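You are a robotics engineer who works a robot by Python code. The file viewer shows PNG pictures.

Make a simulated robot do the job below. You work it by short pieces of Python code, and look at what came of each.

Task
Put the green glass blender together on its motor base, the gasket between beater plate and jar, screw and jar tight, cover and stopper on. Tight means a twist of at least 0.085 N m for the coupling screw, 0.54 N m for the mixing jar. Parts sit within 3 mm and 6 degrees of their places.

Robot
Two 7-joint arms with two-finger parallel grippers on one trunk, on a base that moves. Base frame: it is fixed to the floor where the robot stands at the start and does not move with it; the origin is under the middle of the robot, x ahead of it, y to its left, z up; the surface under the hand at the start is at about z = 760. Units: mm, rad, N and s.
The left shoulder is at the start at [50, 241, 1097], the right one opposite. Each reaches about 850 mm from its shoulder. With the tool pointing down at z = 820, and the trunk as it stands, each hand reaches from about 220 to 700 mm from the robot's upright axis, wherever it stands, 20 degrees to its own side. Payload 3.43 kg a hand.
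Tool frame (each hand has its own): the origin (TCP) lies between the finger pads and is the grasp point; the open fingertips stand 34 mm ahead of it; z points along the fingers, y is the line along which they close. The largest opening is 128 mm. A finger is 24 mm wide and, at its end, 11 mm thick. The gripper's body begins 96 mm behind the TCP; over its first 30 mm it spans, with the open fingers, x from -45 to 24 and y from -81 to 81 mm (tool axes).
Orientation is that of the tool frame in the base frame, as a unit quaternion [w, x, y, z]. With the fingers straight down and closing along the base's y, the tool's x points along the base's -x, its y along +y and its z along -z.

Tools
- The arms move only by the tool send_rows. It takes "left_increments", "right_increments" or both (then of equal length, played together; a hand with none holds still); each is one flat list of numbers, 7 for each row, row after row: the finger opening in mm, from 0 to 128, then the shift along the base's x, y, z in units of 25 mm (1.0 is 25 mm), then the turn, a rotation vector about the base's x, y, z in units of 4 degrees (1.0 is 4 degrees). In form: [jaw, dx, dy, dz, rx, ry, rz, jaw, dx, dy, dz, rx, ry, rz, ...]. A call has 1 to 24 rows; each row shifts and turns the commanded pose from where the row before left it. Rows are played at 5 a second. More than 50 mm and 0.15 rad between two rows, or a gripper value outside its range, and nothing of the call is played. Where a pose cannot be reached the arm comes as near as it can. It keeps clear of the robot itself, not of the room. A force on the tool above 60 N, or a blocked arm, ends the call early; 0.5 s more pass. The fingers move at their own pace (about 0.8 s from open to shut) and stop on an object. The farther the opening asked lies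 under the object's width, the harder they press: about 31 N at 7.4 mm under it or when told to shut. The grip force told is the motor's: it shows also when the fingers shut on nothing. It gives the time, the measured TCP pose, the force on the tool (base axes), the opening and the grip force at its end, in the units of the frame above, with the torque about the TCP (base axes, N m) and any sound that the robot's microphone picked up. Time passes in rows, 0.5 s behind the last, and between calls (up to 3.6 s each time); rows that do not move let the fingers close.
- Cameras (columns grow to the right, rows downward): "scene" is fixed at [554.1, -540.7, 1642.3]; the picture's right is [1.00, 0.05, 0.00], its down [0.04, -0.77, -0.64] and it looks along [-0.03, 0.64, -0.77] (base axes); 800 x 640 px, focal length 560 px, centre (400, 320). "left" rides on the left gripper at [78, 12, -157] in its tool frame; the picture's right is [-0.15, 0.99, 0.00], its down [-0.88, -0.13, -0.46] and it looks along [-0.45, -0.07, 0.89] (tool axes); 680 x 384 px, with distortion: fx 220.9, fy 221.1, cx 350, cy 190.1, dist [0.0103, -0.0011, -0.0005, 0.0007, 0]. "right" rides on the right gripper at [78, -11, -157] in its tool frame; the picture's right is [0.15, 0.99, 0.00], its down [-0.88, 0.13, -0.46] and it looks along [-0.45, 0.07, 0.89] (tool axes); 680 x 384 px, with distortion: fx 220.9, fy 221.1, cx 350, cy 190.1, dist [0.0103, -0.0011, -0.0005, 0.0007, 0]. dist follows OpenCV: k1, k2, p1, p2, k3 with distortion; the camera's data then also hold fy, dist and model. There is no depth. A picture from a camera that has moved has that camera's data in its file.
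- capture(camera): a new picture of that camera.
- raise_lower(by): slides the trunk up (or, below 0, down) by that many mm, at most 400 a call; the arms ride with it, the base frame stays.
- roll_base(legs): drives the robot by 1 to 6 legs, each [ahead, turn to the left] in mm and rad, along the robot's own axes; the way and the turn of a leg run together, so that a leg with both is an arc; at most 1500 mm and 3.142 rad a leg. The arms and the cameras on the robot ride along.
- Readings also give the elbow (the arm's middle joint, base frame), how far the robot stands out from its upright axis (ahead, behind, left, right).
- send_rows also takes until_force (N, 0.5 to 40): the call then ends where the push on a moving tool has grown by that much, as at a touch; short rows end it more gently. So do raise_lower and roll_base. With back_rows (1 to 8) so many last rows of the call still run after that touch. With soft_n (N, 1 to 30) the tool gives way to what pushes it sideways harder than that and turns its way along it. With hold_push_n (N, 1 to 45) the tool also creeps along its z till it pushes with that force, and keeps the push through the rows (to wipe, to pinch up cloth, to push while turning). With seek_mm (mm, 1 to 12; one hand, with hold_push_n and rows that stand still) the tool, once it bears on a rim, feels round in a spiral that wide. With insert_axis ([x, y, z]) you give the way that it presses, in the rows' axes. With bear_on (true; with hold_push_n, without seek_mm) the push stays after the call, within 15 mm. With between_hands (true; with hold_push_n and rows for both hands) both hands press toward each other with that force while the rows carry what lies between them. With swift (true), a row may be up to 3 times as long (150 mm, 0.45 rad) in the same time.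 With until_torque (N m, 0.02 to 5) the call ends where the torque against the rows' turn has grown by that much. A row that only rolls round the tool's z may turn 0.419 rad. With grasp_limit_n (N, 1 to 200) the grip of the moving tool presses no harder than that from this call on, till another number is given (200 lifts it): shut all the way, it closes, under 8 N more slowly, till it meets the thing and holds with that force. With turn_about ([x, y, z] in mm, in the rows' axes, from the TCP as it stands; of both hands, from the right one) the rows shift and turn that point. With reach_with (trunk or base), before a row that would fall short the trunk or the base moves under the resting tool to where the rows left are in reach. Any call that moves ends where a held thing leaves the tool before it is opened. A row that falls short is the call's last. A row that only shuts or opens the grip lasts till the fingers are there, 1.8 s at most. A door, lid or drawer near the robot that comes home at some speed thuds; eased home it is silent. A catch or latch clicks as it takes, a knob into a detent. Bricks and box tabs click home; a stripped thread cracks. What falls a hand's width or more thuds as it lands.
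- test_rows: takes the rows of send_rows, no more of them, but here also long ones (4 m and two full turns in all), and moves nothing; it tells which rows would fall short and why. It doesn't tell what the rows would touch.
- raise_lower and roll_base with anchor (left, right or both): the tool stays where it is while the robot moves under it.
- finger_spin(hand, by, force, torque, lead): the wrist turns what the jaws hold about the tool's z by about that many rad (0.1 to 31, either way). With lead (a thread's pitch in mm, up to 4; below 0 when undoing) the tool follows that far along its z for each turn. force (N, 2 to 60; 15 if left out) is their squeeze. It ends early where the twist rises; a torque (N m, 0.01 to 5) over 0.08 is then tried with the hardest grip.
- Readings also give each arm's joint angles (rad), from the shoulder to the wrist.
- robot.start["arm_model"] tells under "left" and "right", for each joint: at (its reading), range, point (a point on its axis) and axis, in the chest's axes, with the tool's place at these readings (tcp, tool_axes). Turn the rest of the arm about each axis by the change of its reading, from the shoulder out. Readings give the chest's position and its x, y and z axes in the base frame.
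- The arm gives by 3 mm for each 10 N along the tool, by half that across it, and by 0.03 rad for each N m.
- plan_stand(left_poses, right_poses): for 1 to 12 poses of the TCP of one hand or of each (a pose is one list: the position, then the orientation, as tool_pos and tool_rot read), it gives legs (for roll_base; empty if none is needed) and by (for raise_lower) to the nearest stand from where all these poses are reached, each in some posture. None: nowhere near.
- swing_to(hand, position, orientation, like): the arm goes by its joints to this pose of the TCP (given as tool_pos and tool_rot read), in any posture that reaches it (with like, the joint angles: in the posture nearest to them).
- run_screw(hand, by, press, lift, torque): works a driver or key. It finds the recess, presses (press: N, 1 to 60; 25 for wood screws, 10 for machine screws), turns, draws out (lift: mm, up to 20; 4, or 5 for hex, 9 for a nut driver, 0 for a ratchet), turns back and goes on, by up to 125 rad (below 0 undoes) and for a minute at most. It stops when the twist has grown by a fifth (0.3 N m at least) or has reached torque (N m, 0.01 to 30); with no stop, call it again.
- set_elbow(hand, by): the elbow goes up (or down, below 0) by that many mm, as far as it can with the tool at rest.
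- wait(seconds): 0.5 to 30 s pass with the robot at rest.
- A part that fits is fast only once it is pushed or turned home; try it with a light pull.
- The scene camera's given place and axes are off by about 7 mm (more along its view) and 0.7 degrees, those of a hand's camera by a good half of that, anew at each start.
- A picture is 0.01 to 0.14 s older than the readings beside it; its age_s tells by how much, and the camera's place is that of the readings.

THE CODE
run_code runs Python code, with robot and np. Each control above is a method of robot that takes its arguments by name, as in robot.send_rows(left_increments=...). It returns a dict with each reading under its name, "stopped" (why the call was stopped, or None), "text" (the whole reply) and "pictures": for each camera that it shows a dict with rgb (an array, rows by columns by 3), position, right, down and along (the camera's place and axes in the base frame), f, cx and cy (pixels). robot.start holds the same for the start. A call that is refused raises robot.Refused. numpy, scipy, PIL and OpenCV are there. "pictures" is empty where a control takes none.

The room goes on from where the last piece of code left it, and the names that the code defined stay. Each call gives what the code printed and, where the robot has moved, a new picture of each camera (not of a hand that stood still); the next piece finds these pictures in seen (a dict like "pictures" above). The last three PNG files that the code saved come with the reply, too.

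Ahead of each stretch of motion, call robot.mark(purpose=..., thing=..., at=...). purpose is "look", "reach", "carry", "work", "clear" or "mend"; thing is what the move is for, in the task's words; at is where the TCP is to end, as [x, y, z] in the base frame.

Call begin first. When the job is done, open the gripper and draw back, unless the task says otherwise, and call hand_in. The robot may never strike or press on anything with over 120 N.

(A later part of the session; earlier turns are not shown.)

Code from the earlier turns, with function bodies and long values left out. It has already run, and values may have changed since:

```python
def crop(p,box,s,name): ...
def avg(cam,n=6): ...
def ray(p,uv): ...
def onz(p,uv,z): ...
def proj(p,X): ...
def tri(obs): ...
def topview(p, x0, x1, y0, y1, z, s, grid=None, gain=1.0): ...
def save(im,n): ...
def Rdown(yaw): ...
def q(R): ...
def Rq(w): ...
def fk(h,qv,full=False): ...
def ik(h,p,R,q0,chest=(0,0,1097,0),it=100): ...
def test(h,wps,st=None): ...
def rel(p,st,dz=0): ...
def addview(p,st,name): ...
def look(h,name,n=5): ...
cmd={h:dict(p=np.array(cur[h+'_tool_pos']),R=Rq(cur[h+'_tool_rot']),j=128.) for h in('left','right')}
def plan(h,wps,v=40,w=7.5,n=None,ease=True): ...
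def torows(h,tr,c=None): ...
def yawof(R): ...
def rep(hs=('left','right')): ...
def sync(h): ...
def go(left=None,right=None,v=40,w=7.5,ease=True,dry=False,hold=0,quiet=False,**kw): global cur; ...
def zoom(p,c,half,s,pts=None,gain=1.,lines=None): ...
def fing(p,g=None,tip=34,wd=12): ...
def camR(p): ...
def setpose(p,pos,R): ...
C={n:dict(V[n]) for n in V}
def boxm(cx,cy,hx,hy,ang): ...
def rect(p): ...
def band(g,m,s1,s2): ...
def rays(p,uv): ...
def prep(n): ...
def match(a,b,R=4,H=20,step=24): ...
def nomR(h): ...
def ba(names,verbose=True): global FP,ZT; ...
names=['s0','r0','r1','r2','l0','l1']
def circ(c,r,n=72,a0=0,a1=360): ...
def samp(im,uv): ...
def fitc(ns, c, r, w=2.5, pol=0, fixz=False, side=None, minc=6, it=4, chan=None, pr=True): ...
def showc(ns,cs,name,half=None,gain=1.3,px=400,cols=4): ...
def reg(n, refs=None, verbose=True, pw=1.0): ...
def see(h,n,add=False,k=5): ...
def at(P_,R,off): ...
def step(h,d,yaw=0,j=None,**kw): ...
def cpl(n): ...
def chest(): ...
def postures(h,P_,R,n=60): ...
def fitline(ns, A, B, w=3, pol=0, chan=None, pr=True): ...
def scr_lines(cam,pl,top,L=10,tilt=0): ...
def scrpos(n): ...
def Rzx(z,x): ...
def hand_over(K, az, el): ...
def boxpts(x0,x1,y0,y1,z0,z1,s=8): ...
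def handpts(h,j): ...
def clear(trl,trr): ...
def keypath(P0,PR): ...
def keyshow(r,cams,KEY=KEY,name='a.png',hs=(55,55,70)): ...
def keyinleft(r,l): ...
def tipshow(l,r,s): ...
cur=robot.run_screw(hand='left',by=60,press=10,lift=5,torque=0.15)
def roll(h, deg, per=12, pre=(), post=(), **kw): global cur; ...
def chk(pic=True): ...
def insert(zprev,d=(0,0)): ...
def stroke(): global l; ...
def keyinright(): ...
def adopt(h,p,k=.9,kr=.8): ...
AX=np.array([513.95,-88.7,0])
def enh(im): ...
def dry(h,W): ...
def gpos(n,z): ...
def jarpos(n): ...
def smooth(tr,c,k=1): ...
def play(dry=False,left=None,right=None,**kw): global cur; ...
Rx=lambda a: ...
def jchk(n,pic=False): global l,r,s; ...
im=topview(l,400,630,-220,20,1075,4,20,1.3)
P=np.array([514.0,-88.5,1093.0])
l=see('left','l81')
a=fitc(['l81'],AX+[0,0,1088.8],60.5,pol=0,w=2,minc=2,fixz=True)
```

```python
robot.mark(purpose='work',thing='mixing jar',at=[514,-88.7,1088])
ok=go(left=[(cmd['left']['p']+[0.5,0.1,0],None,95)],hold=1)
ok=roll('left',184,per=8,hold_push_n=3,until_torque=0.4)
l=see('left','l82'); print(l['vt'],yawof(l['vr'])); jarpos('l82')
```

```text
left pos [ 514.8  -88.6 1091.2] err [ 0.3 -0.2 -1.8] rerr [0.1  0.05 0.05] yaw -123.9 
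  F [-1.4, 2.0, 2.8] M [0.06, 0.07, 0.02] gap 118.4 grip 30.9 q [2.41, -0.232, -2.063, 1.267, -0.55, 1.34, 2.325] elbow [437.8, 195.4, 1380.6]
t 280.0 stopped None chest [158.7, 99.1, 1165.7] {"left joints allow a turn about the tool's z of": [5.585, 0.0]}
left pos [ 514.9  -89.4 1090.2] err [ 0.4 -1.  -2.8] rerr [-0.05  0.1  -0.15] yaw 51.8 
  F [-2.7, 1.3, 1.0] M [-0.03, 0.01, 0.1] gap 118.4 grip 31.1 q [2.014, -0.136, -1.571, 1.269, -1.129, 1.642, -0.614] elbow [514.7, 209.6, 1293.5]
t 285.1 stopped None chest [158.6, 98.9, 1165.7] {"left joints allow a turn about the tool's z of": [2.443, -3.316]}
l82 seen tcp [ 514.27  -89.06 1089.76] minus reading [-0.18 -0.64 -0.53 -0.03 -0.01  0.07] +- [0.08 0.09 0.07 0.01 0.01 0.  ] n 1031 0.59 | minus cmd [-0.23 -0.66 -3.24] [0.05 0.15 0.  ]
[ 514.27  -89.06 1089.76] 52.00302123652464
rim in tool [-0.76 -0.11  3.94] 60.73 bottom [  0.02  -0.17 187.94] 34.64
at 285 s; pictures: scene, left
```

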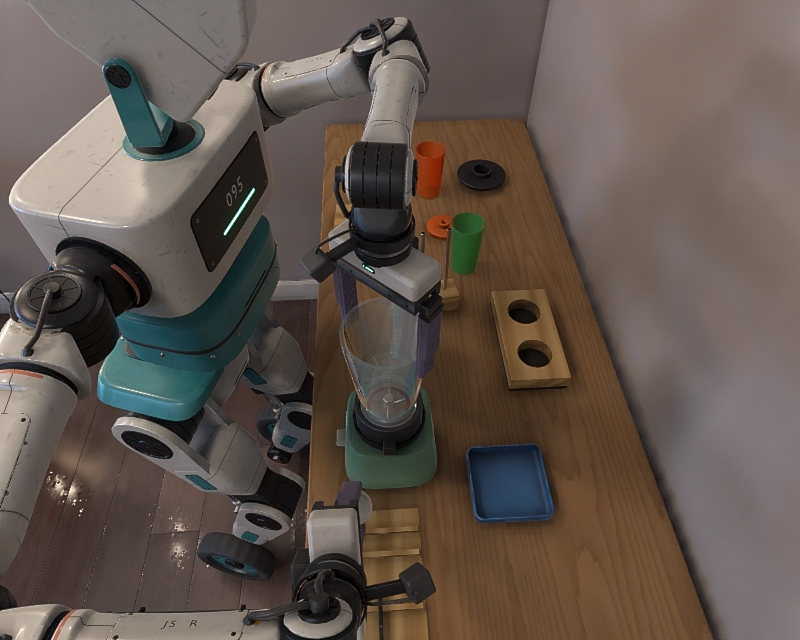

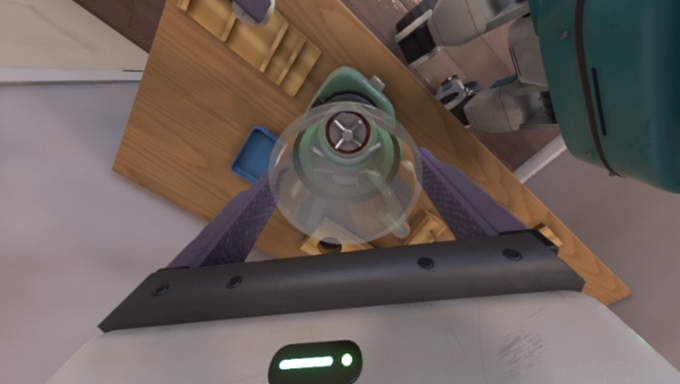

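```python
ok=roll('left',132,per=5.5,hold_push_n=3,until_torque=0.45)
l=see('left','l83'); print(l['vt'],yawof(l['vr'])); jarpos('l83'); print(cur['text'])
```

```text
left pos [ 514.3  -89.4 1088.5] err [-0.2 -1.  -4.5] rerr [ 0.18  0.02 84.47] yaw 4.5 
  F [-0.9, 1.8, -0.4] M [0.0, -0.07, -0.1] gap 118.3 grip 31.5 q [1.944, -0.14, -1.485, 1.269, -1.222, 1.709, -1.415] elbow [519.5, 205.0, 1275.7]
t 287.6 stopped stopped in row 11 (left hand): the torque grew by the amount asked; the commanded pose is now the measured one chest [158.8, 98.9, 1165.6] {"left joints allow a turn about the tool's z of": [1.571, -4.363], 'stopped in row 11 (left hand)': 'the torque grew by the amount asked; the commanded pose is now the measured one'}
l83 seen tcp [ 514.23  -89.07 1089.1 ] minus reading [-0.26 -0.23  0.23  0.   -0.03 -0.01] +- [0.06 0.06 0.05 0.01 0.01 0.  ] n 1775 0.73 | minus cmd [-0.27 -0.67 -3.9 ] [ 0.21 -0.01 84.46]
[ 514.23  -89.07 1089.1 ] 4.463659872100661
rim in tool [-0.27 -0.08  3.94] 60.7 bottom [  0.15  -0.31 187.94] 34.6
time_s: 287.6
left_tool_pos: [514.3, -89.4, 1088.5]
left_tool_rot: [-0.001, -0.039, 0.999, 0.001]
left_contact_force: [-0.9, 1.8, -0.4]
left_moment: [0.0, -0.07, -0.1]
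left_finger_gap: 118.3
left_grasp_force: 31.5
left_joint angles: [1.944, -0.14, -1.485, 1.269, -1.222, 1.709, -1.415]
left_elbow: [519.5, 205.0, 1275.7]
right_tool_pos: [479.5, -286.3, 960.9]
right_tool_rot: [-0.383, 0.923, 0.045, 0.017]
right_contact_force: [0.6, 0.5, -0.7]
right_moment: [0.0, -0.01, -0.01]
right_finger_gap: 44.7
right_grasp_force: 30.8
right_joint angles: [1.381, 1.361, -1.463, 1.642, -0.824, 1.466, -0.091]
right_elbow: [181.3, -457.6, 1150.7]
left joints allow a turn about the tool's z of: [1.571, -4.363]
trunk travel left (down, up): [-336.0, 65.0]
robot x, y, heading: [157.9, 100.7, -0.198]
stands out: [512.0, 280.0, 298.0, 596.0]
chest position: [158.8, 98.9, 1165.6]
chest axes: [[0.98, -0.199, 0.0002], [0.199, 0.98, -0.0002], [-0.0002, 0.0002, 1.0]]
stopped in row 11 (left hand): the torque grew by the amount asked; the commanded pose is now the measured one
at 288 s; pictures: scene, left
```

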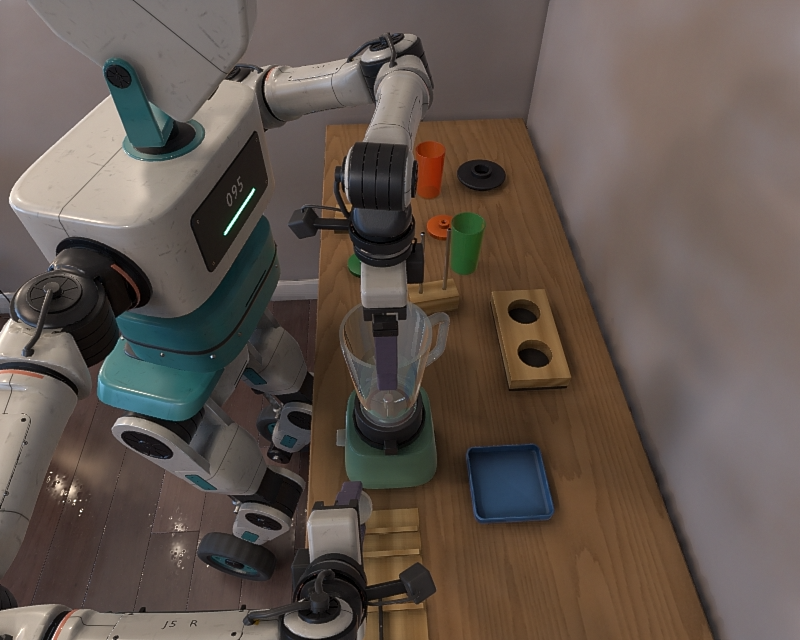

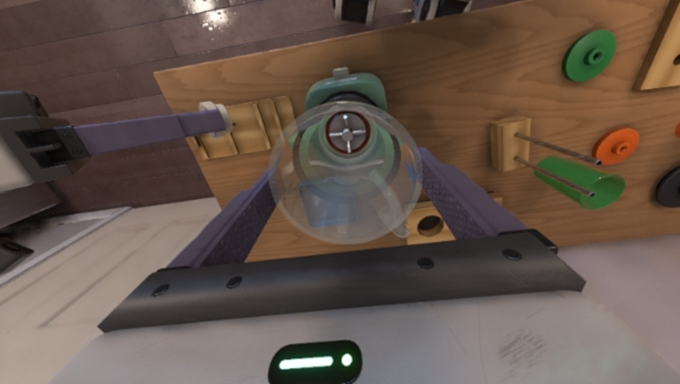

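```python
cmd['left']['p']=l['vt'].copy(); cmd['left']['R']=l['vr']
ok=roll('left',3,per=1,post=[((0,0,0),0)]*2,until_torque=1.1)
l=see('left','l84'); print(l['vt'],yawof(l['vr']))
```

```text
left pos [ 514.3  -89.2 1088.5] err [ 0.07 -0.13 -0.6 ] rerr [-0.15 -0.12  1.06] yaw 2.5 
  F [-1.9, 1.3, -0.3] M [0.02, 0.0, 0.44] gap 118.3 grip 31.3 q [1.943, -0.138, -1.482, 1.272, -1.225, 1.71, -1.447] elbow [521.9, 207.0, 1275.4]
t 288.7 stopped None chest [158.8, 98.8, 1165.7] {'left_mean force': [-1.04, 0.81, -0.03], 'right_mean force': [-0.37, 0.83, 0.06], "left joints allow a turn about the tool's z of": [1.571, -4.363]}
l84 seen tcp [ 514.22  -88.83 1089.02] minus reading [-0.07  0.28  0.19  0.03  0.    0.01] +- [0.07 0.07 0.06 0.01 0.01 0.  ] n 1715 0.77 | minus cmd [-0.01  0.24 -0.08] [-0.05 -0.11  1.08]
[ 514.22  -88.83 1089.02] 2.5451398130972596
at 289 s; pictures: scene
```

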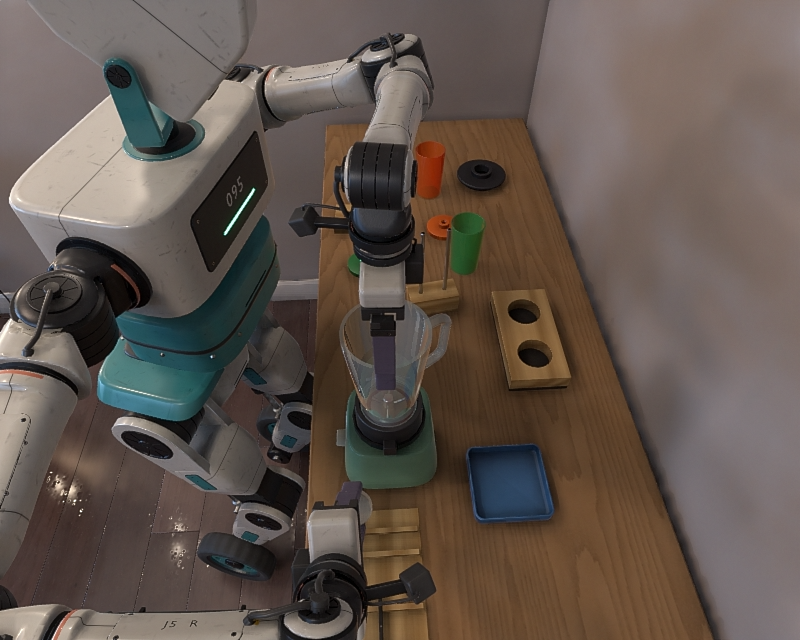

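```python
ok=roll('left',6,per=1,post=[((0,0,0),0)]*2,until_torque=0.55)
l=see('left','l85'); print(l['vt'],yawof(l['vr']))
```

```text
left pos [ 514.4  -89.2 1088.5] err [ 0.17 -0.13 -0.6 ] rerr [-0.03 -0.13  6.94] yaw 2.4 
  F [0.7, -0.1, 0.4] M [0.12, 0.18, 0.09] gap 118.3 grip 31.7 q [1.943, -0.138, -1.48, 1.272, -1.227, 1.71, -1.449] elbow [521.9, 207.0, 1275.4]
t 289.7 stopped stopped in row 3 (left hand): the torque grew by the amount asked; the commanded pose is now the measured one chest [158.9, 98.8, 1165.7] {"left joints allow a turn about the tool's z of": [1.571, -4.363], 'stopped in row 3 (left hand)': 'the torque grew by the amount asked; the commanded pose is now the measured one'}
l85 seen tcp [ 514.41  -88.9  1089.02] minus reading [ 0.04  0.24  0.17 -0.02  0.01  0.  ] +- [0.07 0.07 0.06 0.01 0.01 0.  ] n 1706 0.75 | minus cmd [ 0.18  0.17 -0.08] [-0.03 -0.13  6.95]
[ 514.41  -88.9  1089.02] 2.415525842225916
at 290 s; pictures: scene
```

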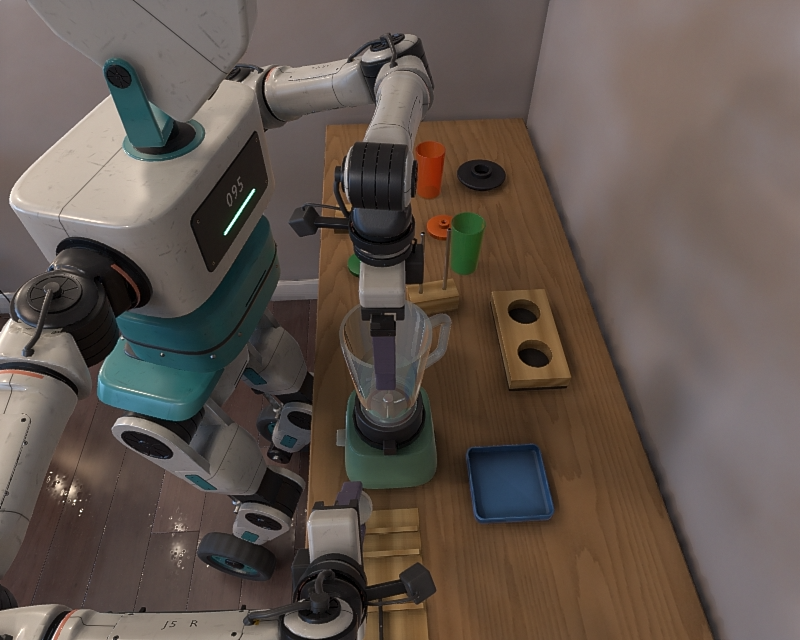

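```python
cmd['left']['p']=l['vt'].copy(); cmd['left']['R']=l['vr']
r=see('right','r85');s=see('scene','s85')
r0=C['r79'];s0=C['s79']
save(np.vstack([np.hstack([zoom(a_,proj(r,AX+[0,0,900])[0],70,4.5,gain=1.5),zoom(b_,proj(s,AX+[0,0,870])[0],70,4.5,gain=1.5)]) for a_,b_ in((r0,s0),(r,s))]),'a.png')
save(zoom(l,proj(l,AX+[0,0,900])[0],50,8,gain=1.4),'b.png')
a=fitc(['l85'],AX+[0,0,1085.5],60.5,pol=0,w=2,minc=2,fixz=True)
a=fitc(['l85','s85'],AX+[0,0,1085.5],60.5,pol=0,w=2,minc=2)
```

```text
r85 seen tcp [ 479.4  -285.71  961.83] minus reading [ 0.36  0.18  0.46  0.09  0.07 -0.07] +- [0.26 0.15 0.09 0.04 0.07 0.01] n 430 0.51 | minus cmd [-0.6  -0.71  1.83] [ 0.17  0.22 -0.01]
[ 514.52  -89.01 1085.5    60.56] [(72, 0.19)]
[ 513.98  -88.91 1086.72   60.1 ] [(72, 0.24), (68, 0.24)]
at 290 s; pictures: a.png, b.png
```

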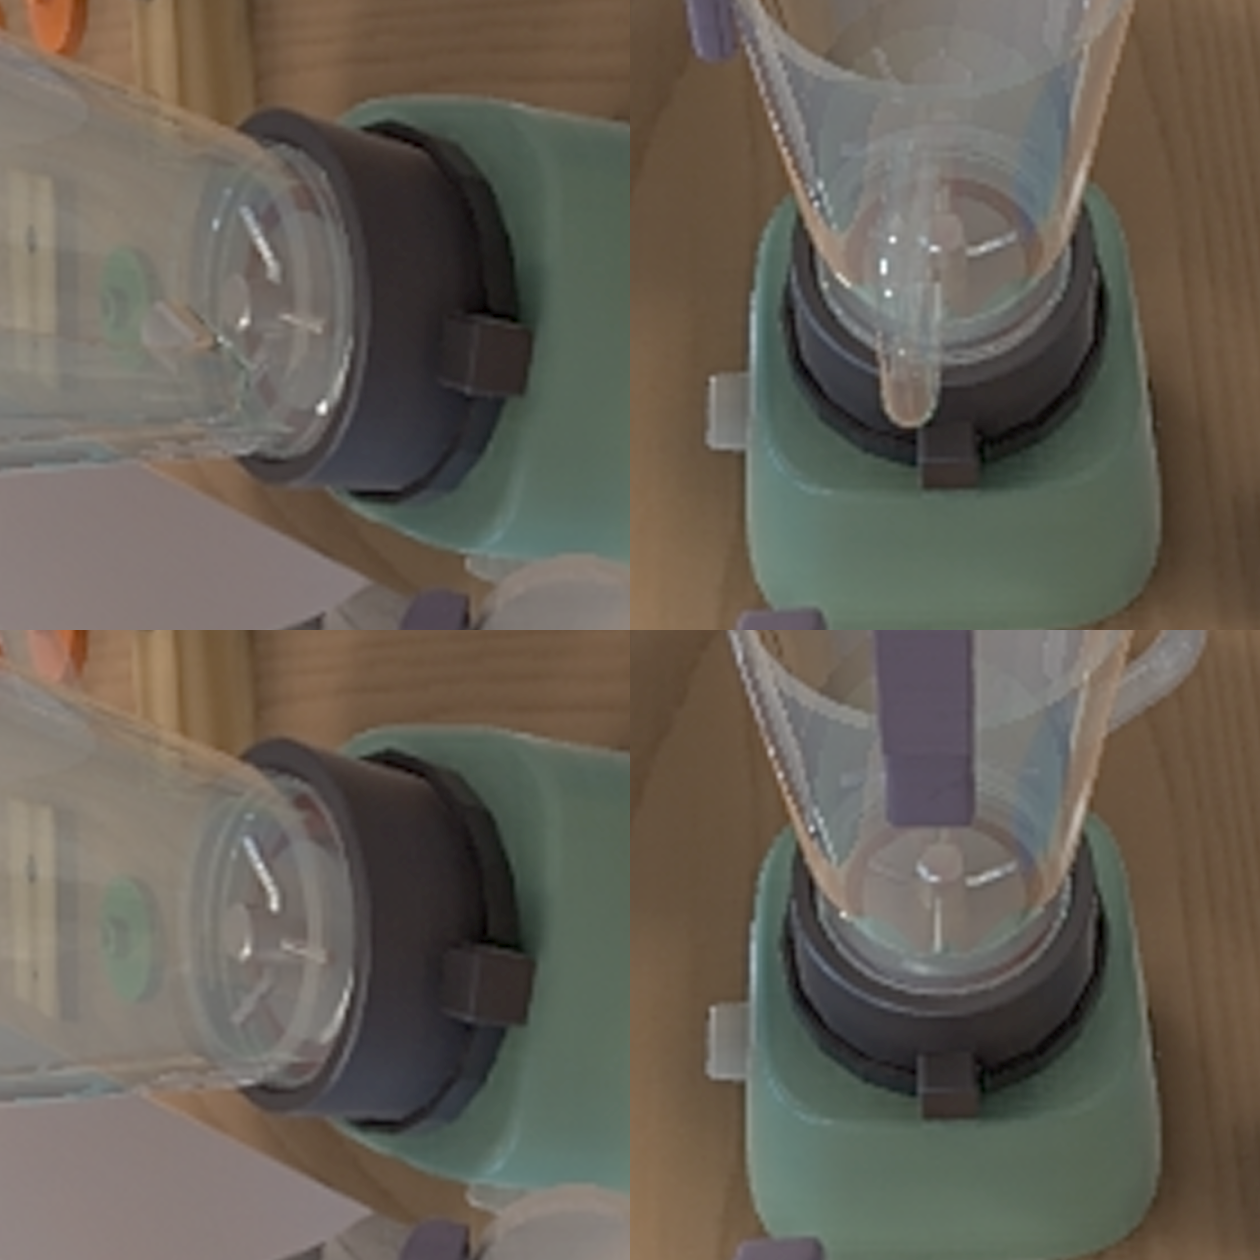

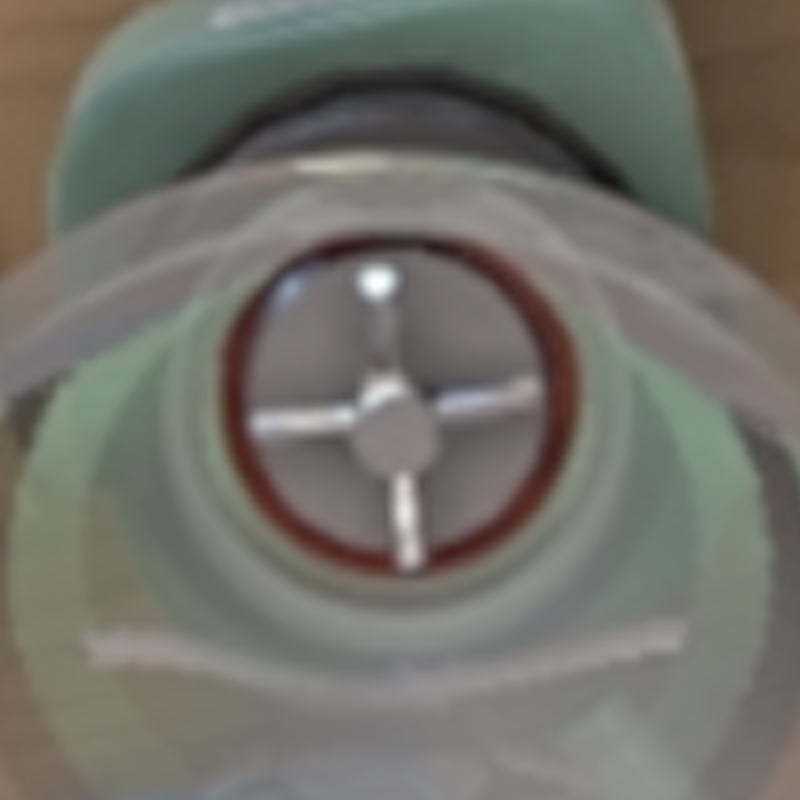

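```python
ok=roll('left',1.7,per=0.9,post=[((0,0,0),0)]*2)
l=see('left','l86'); print(l['vt'],yawof(l['vr']))
```

```text
left pos [ 514.4  -89.2 1088.5] err [-0.01 -0.3  -0.52] rerr [ 0.12 -0.    1.46] yaw 2.2 
  F [-0.7, 0.1, -0.9] M [0.01, -0.05, 0.82] gap 118.3 grip 31.0 q [1.941, -0.138, -1.48, 1.272, -1.227, 1.71, -1.45] elbow [521.9, 207.0, 1275.4]
t 290.5 stopped None chest [158.9, 98.7, 1165.7] {'left_mean force': [-0.57, 0.25, 0.1], 'right_mean force': [-0.35, -0.19, 0.06], "left joints allow a turn about the tool's z of": [1.571, -4.538]}
l86 seen tcp [ 514.33  -88.83 1089.03] minus reading [ 0.07  0.76  0.03 -0.1  -0.03  0.06] +- [0.07 0.07 0.06 0.01 0.01 0.  ] n 1704 0.75 | minus cmd [-0.09  0.08  0.01] [-0.01 -0.04  1.54]
[ 514.33  -88.83 1089.03] 2.2583145476273487
at 291 s; pictures: scene
```

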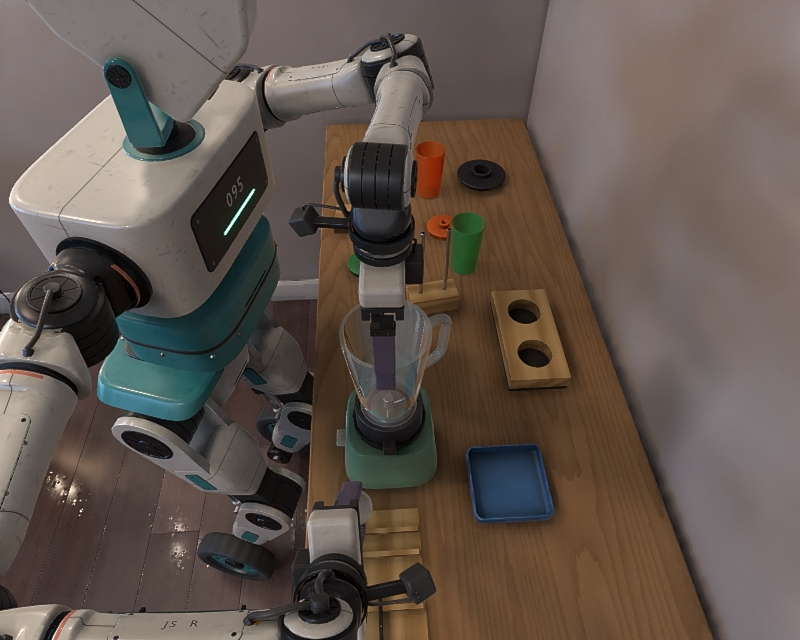

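```python
CV=np.array([712,686.3,0])
Wc=[(cmd['left']['p']+[0,0,50],Rdown(2),128),((495,30,1140),Rdown(8),110),((474,125,1115),Rdown(14),90),((475,235,1035),Rdown(20),76),((495,335,1010),Rdown(26),76),((545,450,990),Rdown(32),76),((660,610,955),Rdown(38),76),((706,680,900),Rdown(40),76),(CV+[0,0,850],Rdown(40),76),(CV+[0,0,812],Rdown(40),76)]
dry('left',Wc)
```

```text
every row is in reach
at 291 s; pictures: scene
```

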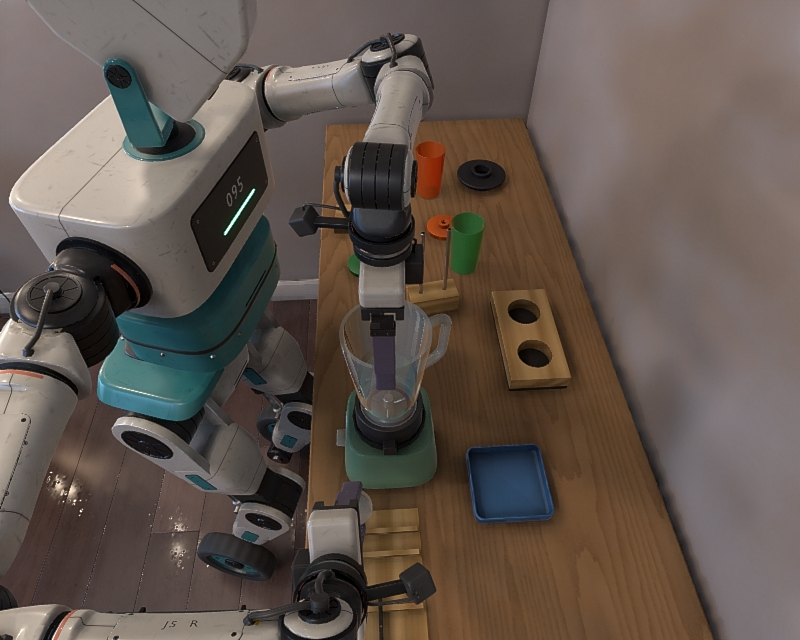

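```python
robot.mark(purpose='clear',thing='mixing jar',at=[514,-89,1147])
ok=go(left=[(None,Rdown(2.2),128)],quiet=True)
print(cur['left_finger_gap'],cur['left_contact_force'])
robot.mark(purpose='reach',thing='cover',at=[712,686,813])
Wc[0]=(cmd['left']['p']+[0,0,58],Rdown(2.2),128)
tr=plan('left',Wc[:8],v=44); print(len(tr)); 
tr=tr[:3]+smooth(tr[3:],dict(p=tr[2][0]),1)
print(np.array([t[0] for t in tr]).round())
if len(tr)<=24 and play(True,left=tr):
    ok=play(left=tr)
    l=see('left','l87')
```

```text
127.9 [-0.8, -0.3, -0.4]
24
[[ 514.  -89. 1103.]
 [ 514.  -89. 1132.]
 [ 510.  -61. 1145.]
 [ 503.  -19. 1143.]
 [ 496.   23. 1139.]
 [ 487.   65. 1131.]
 [ 480.  105. 1118.]
 [ 475.  142. 1100.]
 [ 474.  178. 1077.]
 [ 476.  213. 1053.]
 [ 479.  251. 1034.]
 [ 486.  291. 1021.]
 [ 496.  331. 1012.]
 [ 511.  371. 1004.]
 [ 528.  410.  997.]
 [ 546.  448.  990.]
 [ 569.  483.  983.]
 [ 594.  518.  975.]
 [ 619.  552.  968.]
 [ 643.  586.  959.]
 [ 666.  619.  945.]
 [ 685.  647.  926.]
 [ 698.  667.  910.]
 [ 706.  680.  900.]]
24 every row is in reach
left pos [707.2 680.6 901.4] err [1.2 0.6 1.4] rerr [-0.11 -0.04 -0.23] yaw 39.8 
  F [0.1, 0.0, 0.0] M [0.03, 0.02, -0.03] gap 76.2 grip 0.2 q [1.6, 1.265, -1.749, 0.819, -1.461, 1.47, -2.7] elbow [423.5, 587.2, 1164.6]
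t 296.5 stopped None chest [158.9, 98.7, 1165.7] {"left joints allow a turn about the tool's z of": [0.175, -5.585]}
l87 seen tcp [706.34 680.34 900.21] minus reading [ 0.07 -0.56 -1.08 -0.01  0.    0.04] +- [0.1  0.11 0.08 0.02 0.04 0.01] n 637 0.67 | minus cmd [0.34 0.34 0.21] [-0.05  0.   -0.16]
at 296 s; pictures: scene, left
```

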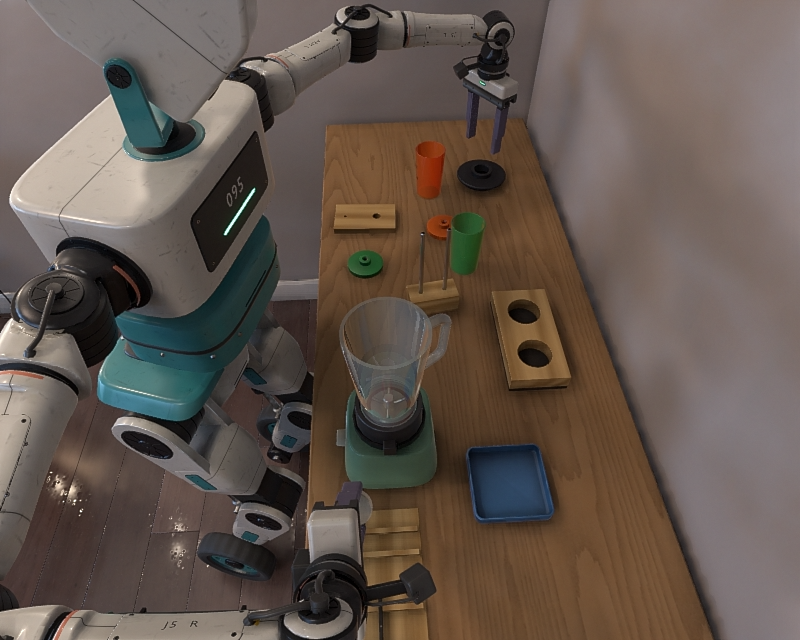

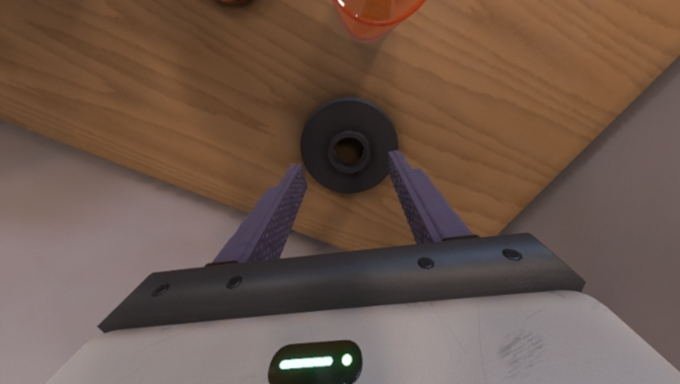

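```python
s=see('scene','s87')
a=fitc(['l87'],CV+[0,0,776.5],62.6,pol=1,w=3,minc=3,fixz=True,side='far')
a=fitc(['l87','s87'],CV+[0,0,776.5],62.6,pol=1,w=3,minc=3,side='far')
b=fitc(['l87'],np.r_[a[:2],790.8],26.7,pol=-1,w=3,minc=1,fixz=True,side='far')
b2=fitc(['l87'],np.r_[a[:2],790.8],19.4,pol=1,w=3,minc=1,fixz=True)
cs=[circ(np.r_[a[:2],776.5],62.6),circ(np.r_[a[:2],790.8],26.7),circ(np.r_[a[:2],790.8],19.4)]
uv=proj(l,np.r_[a[:2],780])[0]
save(np.hstack([zoom(l,uv,60,6,gain=2.5),zoom(l,uv,60,6,gain=2.5,lines=cs)]),'a.png')
uv=proj(s,np.r_[a[:2],780])[0]
save(np.hstack([zoom(s,uv,35,10,gain=2.5),zoom(s,uv,35,10,gain=2.5,lines=cs)]),'b.png')
```

```text
[712.98 686.78 776.5   62.99] [(53, 0.16)]
[713.24 686.85 775.9   63.05] [(53, 0.16), (38, 0.16)]
[712.87 686.68 790.8   26.25] [(43, 0.16)]
[713.26 686.76 790.8   20.29] [(72, 0.25)]
Traceback (most recent call last):
  File "code103", line 8, in <module>
    save(np.hstack([zoom(l,uv,60,6,gain=2.5),zoom(l,uv,60,6,gain=2.5,lines=cs)]),'a.png')
                                             ~~~~^^^^^^^^^^^^^^^^^^^^^^^^^^^^^
  File "code12", line 11, in zoom
    for l in lines: cv2.polylines(im,[((l-o)*s*16-8).round().astype(np.int32)],False,(0,255,255),1,cv2.LINE_AA,4)
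                                        ~^~
ValueError: operands could not be broadcast together with shapes (72,3) (2,)
at 296 s; pictures: none, as the robot has not moved
```

```python
uv=proj(l,np.r_[a[:2],780])[0]
save(np.hstack([zoom(l,uv,60,6,gain=2.5),zoom(l,uv,60,6,gain=2.5,lines=[proj(l,c) for c in cs])]),'a.png')
uv=proj(s,np.r_[a[:2],780])[0]
save(np.hstack([zoom(s,uv,35,10,gain=2.5),zoom(s,uv,35,10,gain=2.5,lines=[proj(s,c) for c in cs])]),'b.png')
```

```text
at 296 s; pictures: a.png, b.png
```

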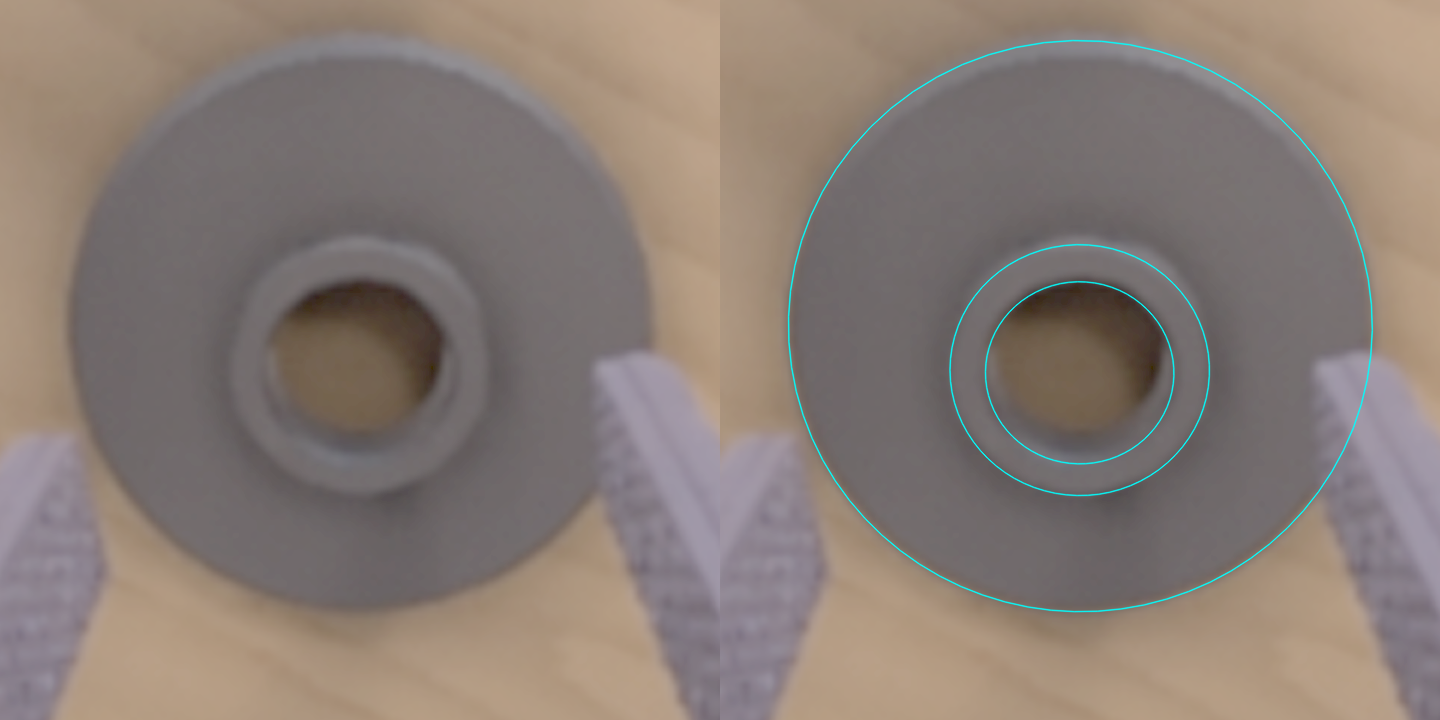

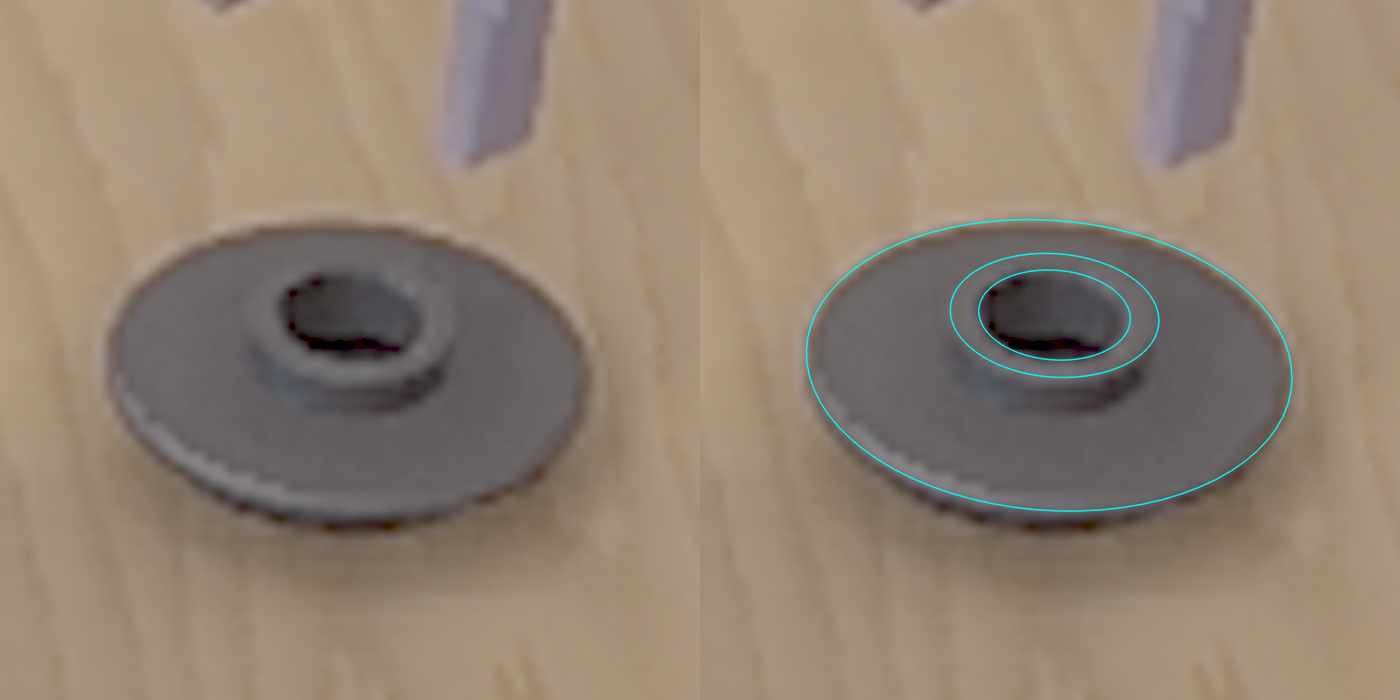

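```python
CV=np.array([713.05,686.75,0])
W=[(CV+[-0.3,-0.3,850],Rdown(48),74),(CV+[-0.3,-0.3,814],Rdown(48),72)]
if go(left=W,v=20,dry=True):
    ok=go(left=W,v=20)
    l=see('left','l88')
    a=fitc(['l88'],CV+[0,0,776],63,pol=1,w=3,minc=3,fixz=True,side='far')
    a=fitc(['l88','l87','s87'],CV+[0,0,776],63,pol=1,w=3,minc=3,side='far')
    b=fitc(['l88','l87'],CV+[0,0,790.8],26.3,pol=-1,w=2,minc=1,side='far')
    print(l['vr'].inv().apply(a[:3]-l['vt']),l['vr'].inv().apply(b[:3]-l['vt']))
    save(zoom(l,proj(l,CV+[0,0,780])[0],90,5,gain=2.3),'a.png')
```

```text
7 rows: every row is in reach
left pos [713.4 686.5 811.6] err [ 0.65  0.05 -2.4 ] rerr [-0.15  0.06 -0.1 ] yaw 47.9 
  F [0.1, 0.4, 0.6] M [0.0, 0.02, 0.0] gap 72.9 grip 0.0 q [1.339, 1.126, -1.73, 0.576, -1.307, 1.292, -2.686] elbow [450.1, 561.3, 1125.6]
t 298.2 stopped None chest [159.0, 98.7, 1165.7] {"left joints allow a turn about the tool's z of": [0.175, -5.585]}
l88 seen tcp [713.96 686.3  812.3 ] minus reading [-0.19 -0.29  0.43 -0.04  0.01  0.03] +- [0.05 0.1  0.08 0.04 0.05 0.01] n 380 0.67 | minus cmd [ 1.21 -0.15 -1.7 ] [-0.19  0.1  -0.05]
[712.95 686.81 776.    63.02] [(54, 0.15)]
[713.08 686.86 775.81  63.1 ] [(54, 0.17), (53, 0.14), (38, 0.2)]
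[712.4  686.44 792.31  26.11] [(44, 0.15), (43, 0.15)]
[ 0.04  1.06 36.49] [ 0.87  1.28 19.99]
at 298 s; pictures: scene, left, a.png
```

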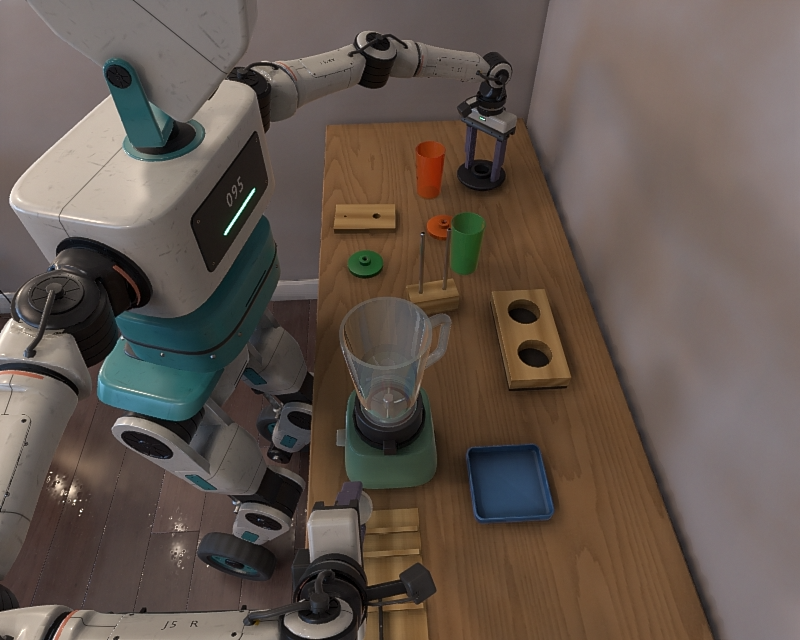

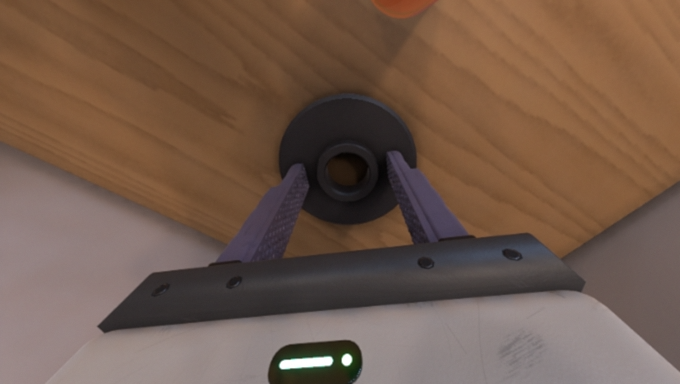

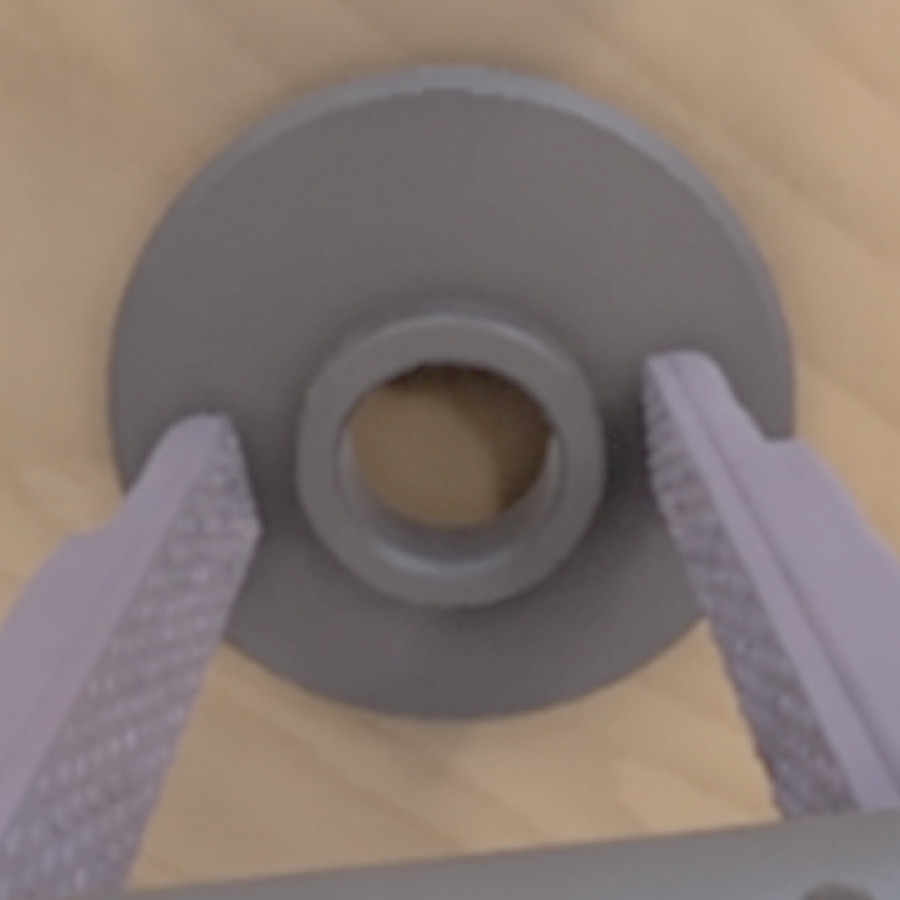

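```python
ok=go(left=[(cmd['left']['p']+[-0.6,0.4,0],None,32)],hold=1)
l=see('left','l89')
a=fitc(['l89'],CV+[0,0,775.9],63,pol=1,w=3,minc=3,fixz=True,side='far')
cvo=l['vr'].inv().apply(a[:3]-l['vt']); cvz=l['vr'].inv().apply([0,0,-1]); print(cvo,cvz); LCV=l
Wb=[(CV+[0,0,870],Rdown(50)),((700,660,940),Rdown(52)),((650,590,975),Rdown(54)),((540,450,1000),Rdown(54)),((490,335,1015),Rdown(50)),((470,235,1045),Rdown(44)),((472,125,1135),Rdown(38)),((490,40,1170),Rdown(34)),((510,-70,1170),Rdown(30)),(AX+[0,0,1152],Rdown(30))]
dry('left',Wb+[(AX+[0,0,1120],)])
```

```text
left pos [712.6 686.  812.5] err [ 0.45 -0.85 -1.5 ] rerr [-0.2   0.16 -0.2 ] yaw 47.8 
  F [0.6, 0.5, -0.6] M [0.04, 0.02, 0.03] gap 51.9 grip 31.1 q [1.34, 1.136, -1.731, 0.593, -1.312, 1.288, -2.679] elbow [450.9, 565.0, 1130.0]
t 299.2 stopped None chest [159.0, 98.7, 1165.7] {"left joints allow a turn about the tool's z of": [0.349, -5.585]}
l89 seen tcp [712.58 686.14 812.37] minus reading [ 0.23 -0.31 -0.21 -0.01 -0.06  0.  ] +- [0.05 0.1  0.07 0.04 0.05 0.01] n 394 0.64 | minus cmd [ 0.43 -0.71 -1.63] [-0.13  0.12 -0.14]
[713.19 686.77 775.9   63.14] [(48, 0.11)]
[-0.99 -0.03 36.47] [-0.  0.  1.]
every row is in reach
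at 299 s; pictures: scene, left
```

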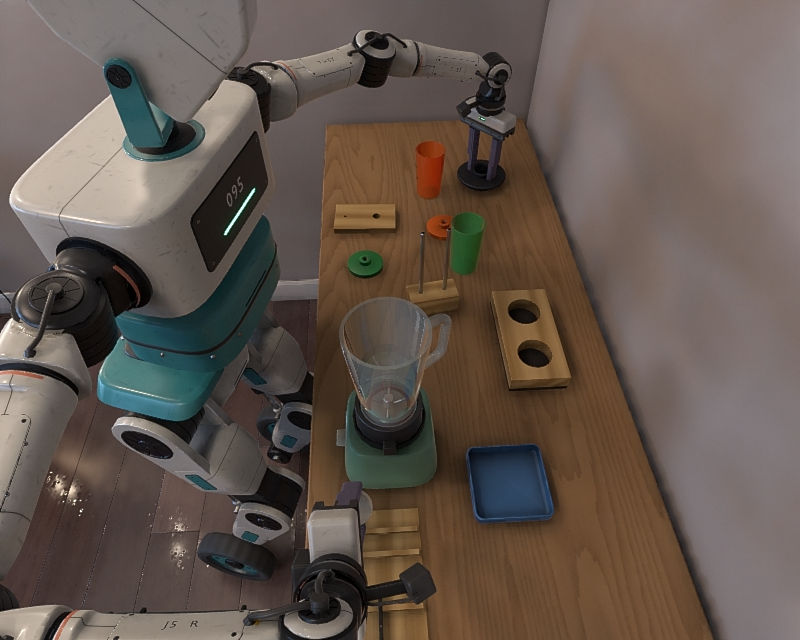

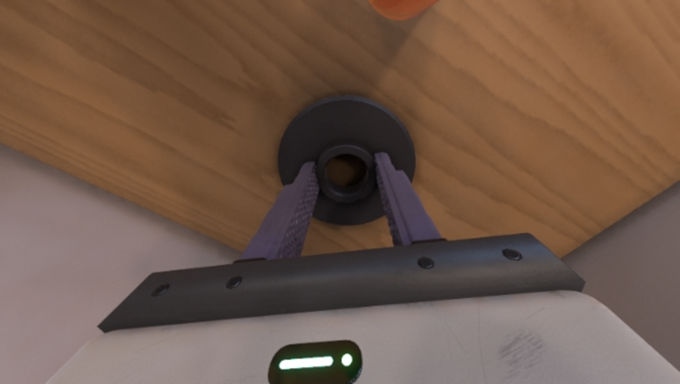

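```python
robot.mark(purpose='carry',thing='cover',at=[514,-88.8,1128])
JA=np.array([513.9,-88.85,0]); RC=Rdown(30)
Pend=JA+[0,0,1150]-RC.apply([cvo[0],cvo[1],0]); Wb[-1]=(Pend,RC)
tr=smooth(plan('left',Wb,v=38),cmd['left'],1); print(len(tr))
# two calls back to back (24 rows each at most)
k=len(tr)-8
ok=play(left=tr[:k]) if k<=24 else None
if ok: ok=play(left=tr[k:])
l=see('left','l90'); r=see('right','r90'); s=see('scene','s90')
a=fitc(['l90'],l['vt']+l['vr'].apply(cvo),63,pol=0,w=3,minc=3,fixz=True,side='far'); print(l['vr'].inv().apply(a[:3]-l['vt']))
save(np.hstack([zoom(r,proj(r,JA+[0,0,1095])[0],90,4.2,gain=1.5),zoom(s,proj(s,JA+[0,0,1095])[0],70,5.4,gain=1.5)]),'a.png')
```

```text
29
left pos [ 471.2  148.  1117.5] err [-0.76  0.71  1.51] rerr [-0.04  0.11  0.14] yaw 39.4 
  F [0.9, 0.2, -1.1] M [0.02, -0.01, 0.04] gap 51.8 grip 31.1 q [2.103, 0.625, -1.44, 2.105, -0.967, 1.712, -0.703] elbow [511.5, 444.1, 1301.3]
t 303.9 stopped None chest [159.1, 98.7, 1165.2] {"left joints allow a turn about the tool's z of": [2.443, -4.363]}
left pos [ 514.6  -89.8 1149.8] err [ 1.57 -0.49 -0.2 ] rerr [-0.03  0.11 -0.09] yaw 29.9 
  F [0.1, 0.4, 0.0] M [-0.01, 0.01, -0.01] gap 51.8 grip 30.9 q [2.094, -0.169, -1.487, 1.126, -1.091, 1.77, -1.051] elbow [495.1, 202.3, 1318.7]
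t 306.1 stopped None chest [159.0, 98.8, 1165.7] {"left joints allow a turn about the tool's z of": [1.92, -3.84]}
Traceback (most recent call last):
  File "code107", line 9, in <module>
    l=see('left','l90'); r=see('right','r90'); s=see('scene','s90')
  File "code16", line 31, in see
    p=reg(n)
  File "code16", line 9, in reg
    prep(n)
    ~~~~^^^
  File "code14", line 11, in prep
    RC[n]=(np.clip(band(g,m,1.5,6),-.06,.06)*m2,m2,res.astype(np.float16),dict(C[n]),ZT)
    ~~^^^
TypeError: Single rotation is not subscriptable.
at 306 s; pictures: scene, left
```

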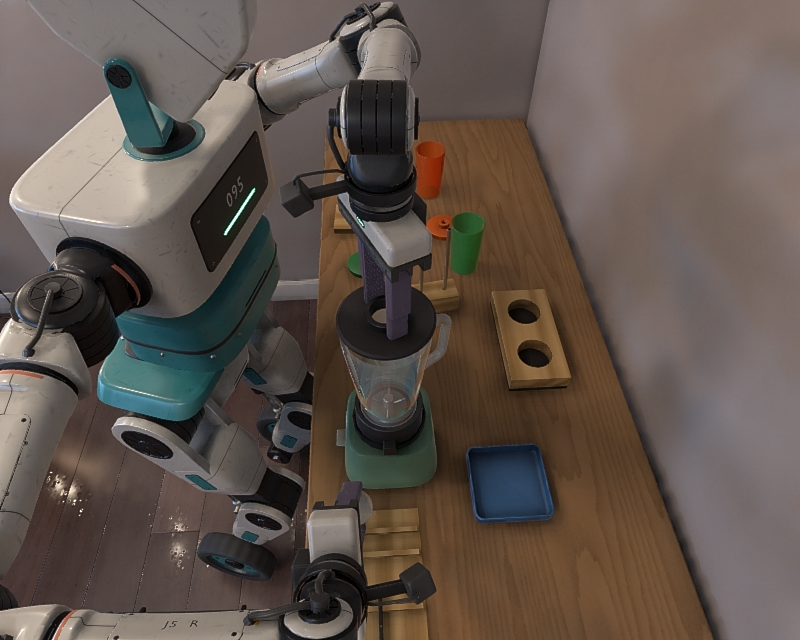

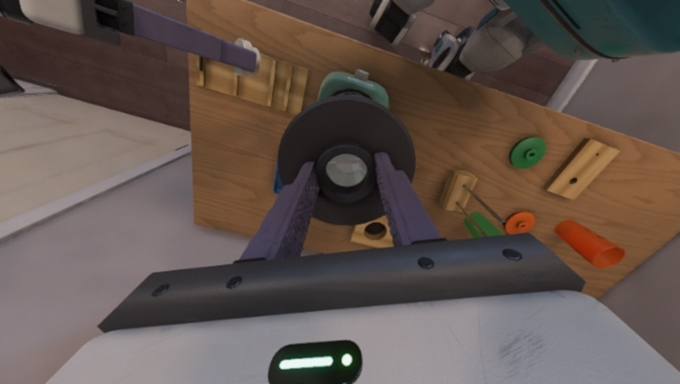

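```python
RC={}
for m in names: prep(m)
l=see('left','l90'); r=see('right','r90'); s=see('scene','s90')
a=fitc(['l90'],l['vt']+l['vr'].apply(cvo),63,pol=0,w=3,minc=3,fixz=True,side='far'); print(l['vr'].inv().apply(a[:3]-l['vt']))
save(np.hstack([zoom(r,proj(r,JA+[0,0,1095])[0],90,4.2,gain=1.5),zoom(s,proj(s,JA+[0,0,1095])[0],70,5.4,gain=1.5)]),'a.png')
print(proj(r,JA+[0,0,1095]))
```

```text
l90 seen tcp [ 514.63  -90.14 1150.42] minus reading [ 0.34 -0.37  0.66 -0.09 -0.04  0.03] +- [0.09 0.07 0.05 0.01 0.01 0.  ] n 1965 0.72 | minus cmd [ 1.6  -0.83  0.42] [-0.15  0.11  0.04]
r90 seen tcp [ 479.64 -285.69  961.86] minus reading [ 0.51  0.14  0.53  0.02  0.08 -0.01] +- [0.26 0.15 0.09 0.04 0.07 0.01] n 430 0.52 | minus cmd [-0.36 -0.69  1.86] [ 0.18  0.25 -0.  ]
[ 515.44  -89.8  1113.95   63.17] [(51, 0.13)]
[-0.97 -0.06 36.47]
[[67.4 57.6]]
at 306 s; pictures: a.png
```

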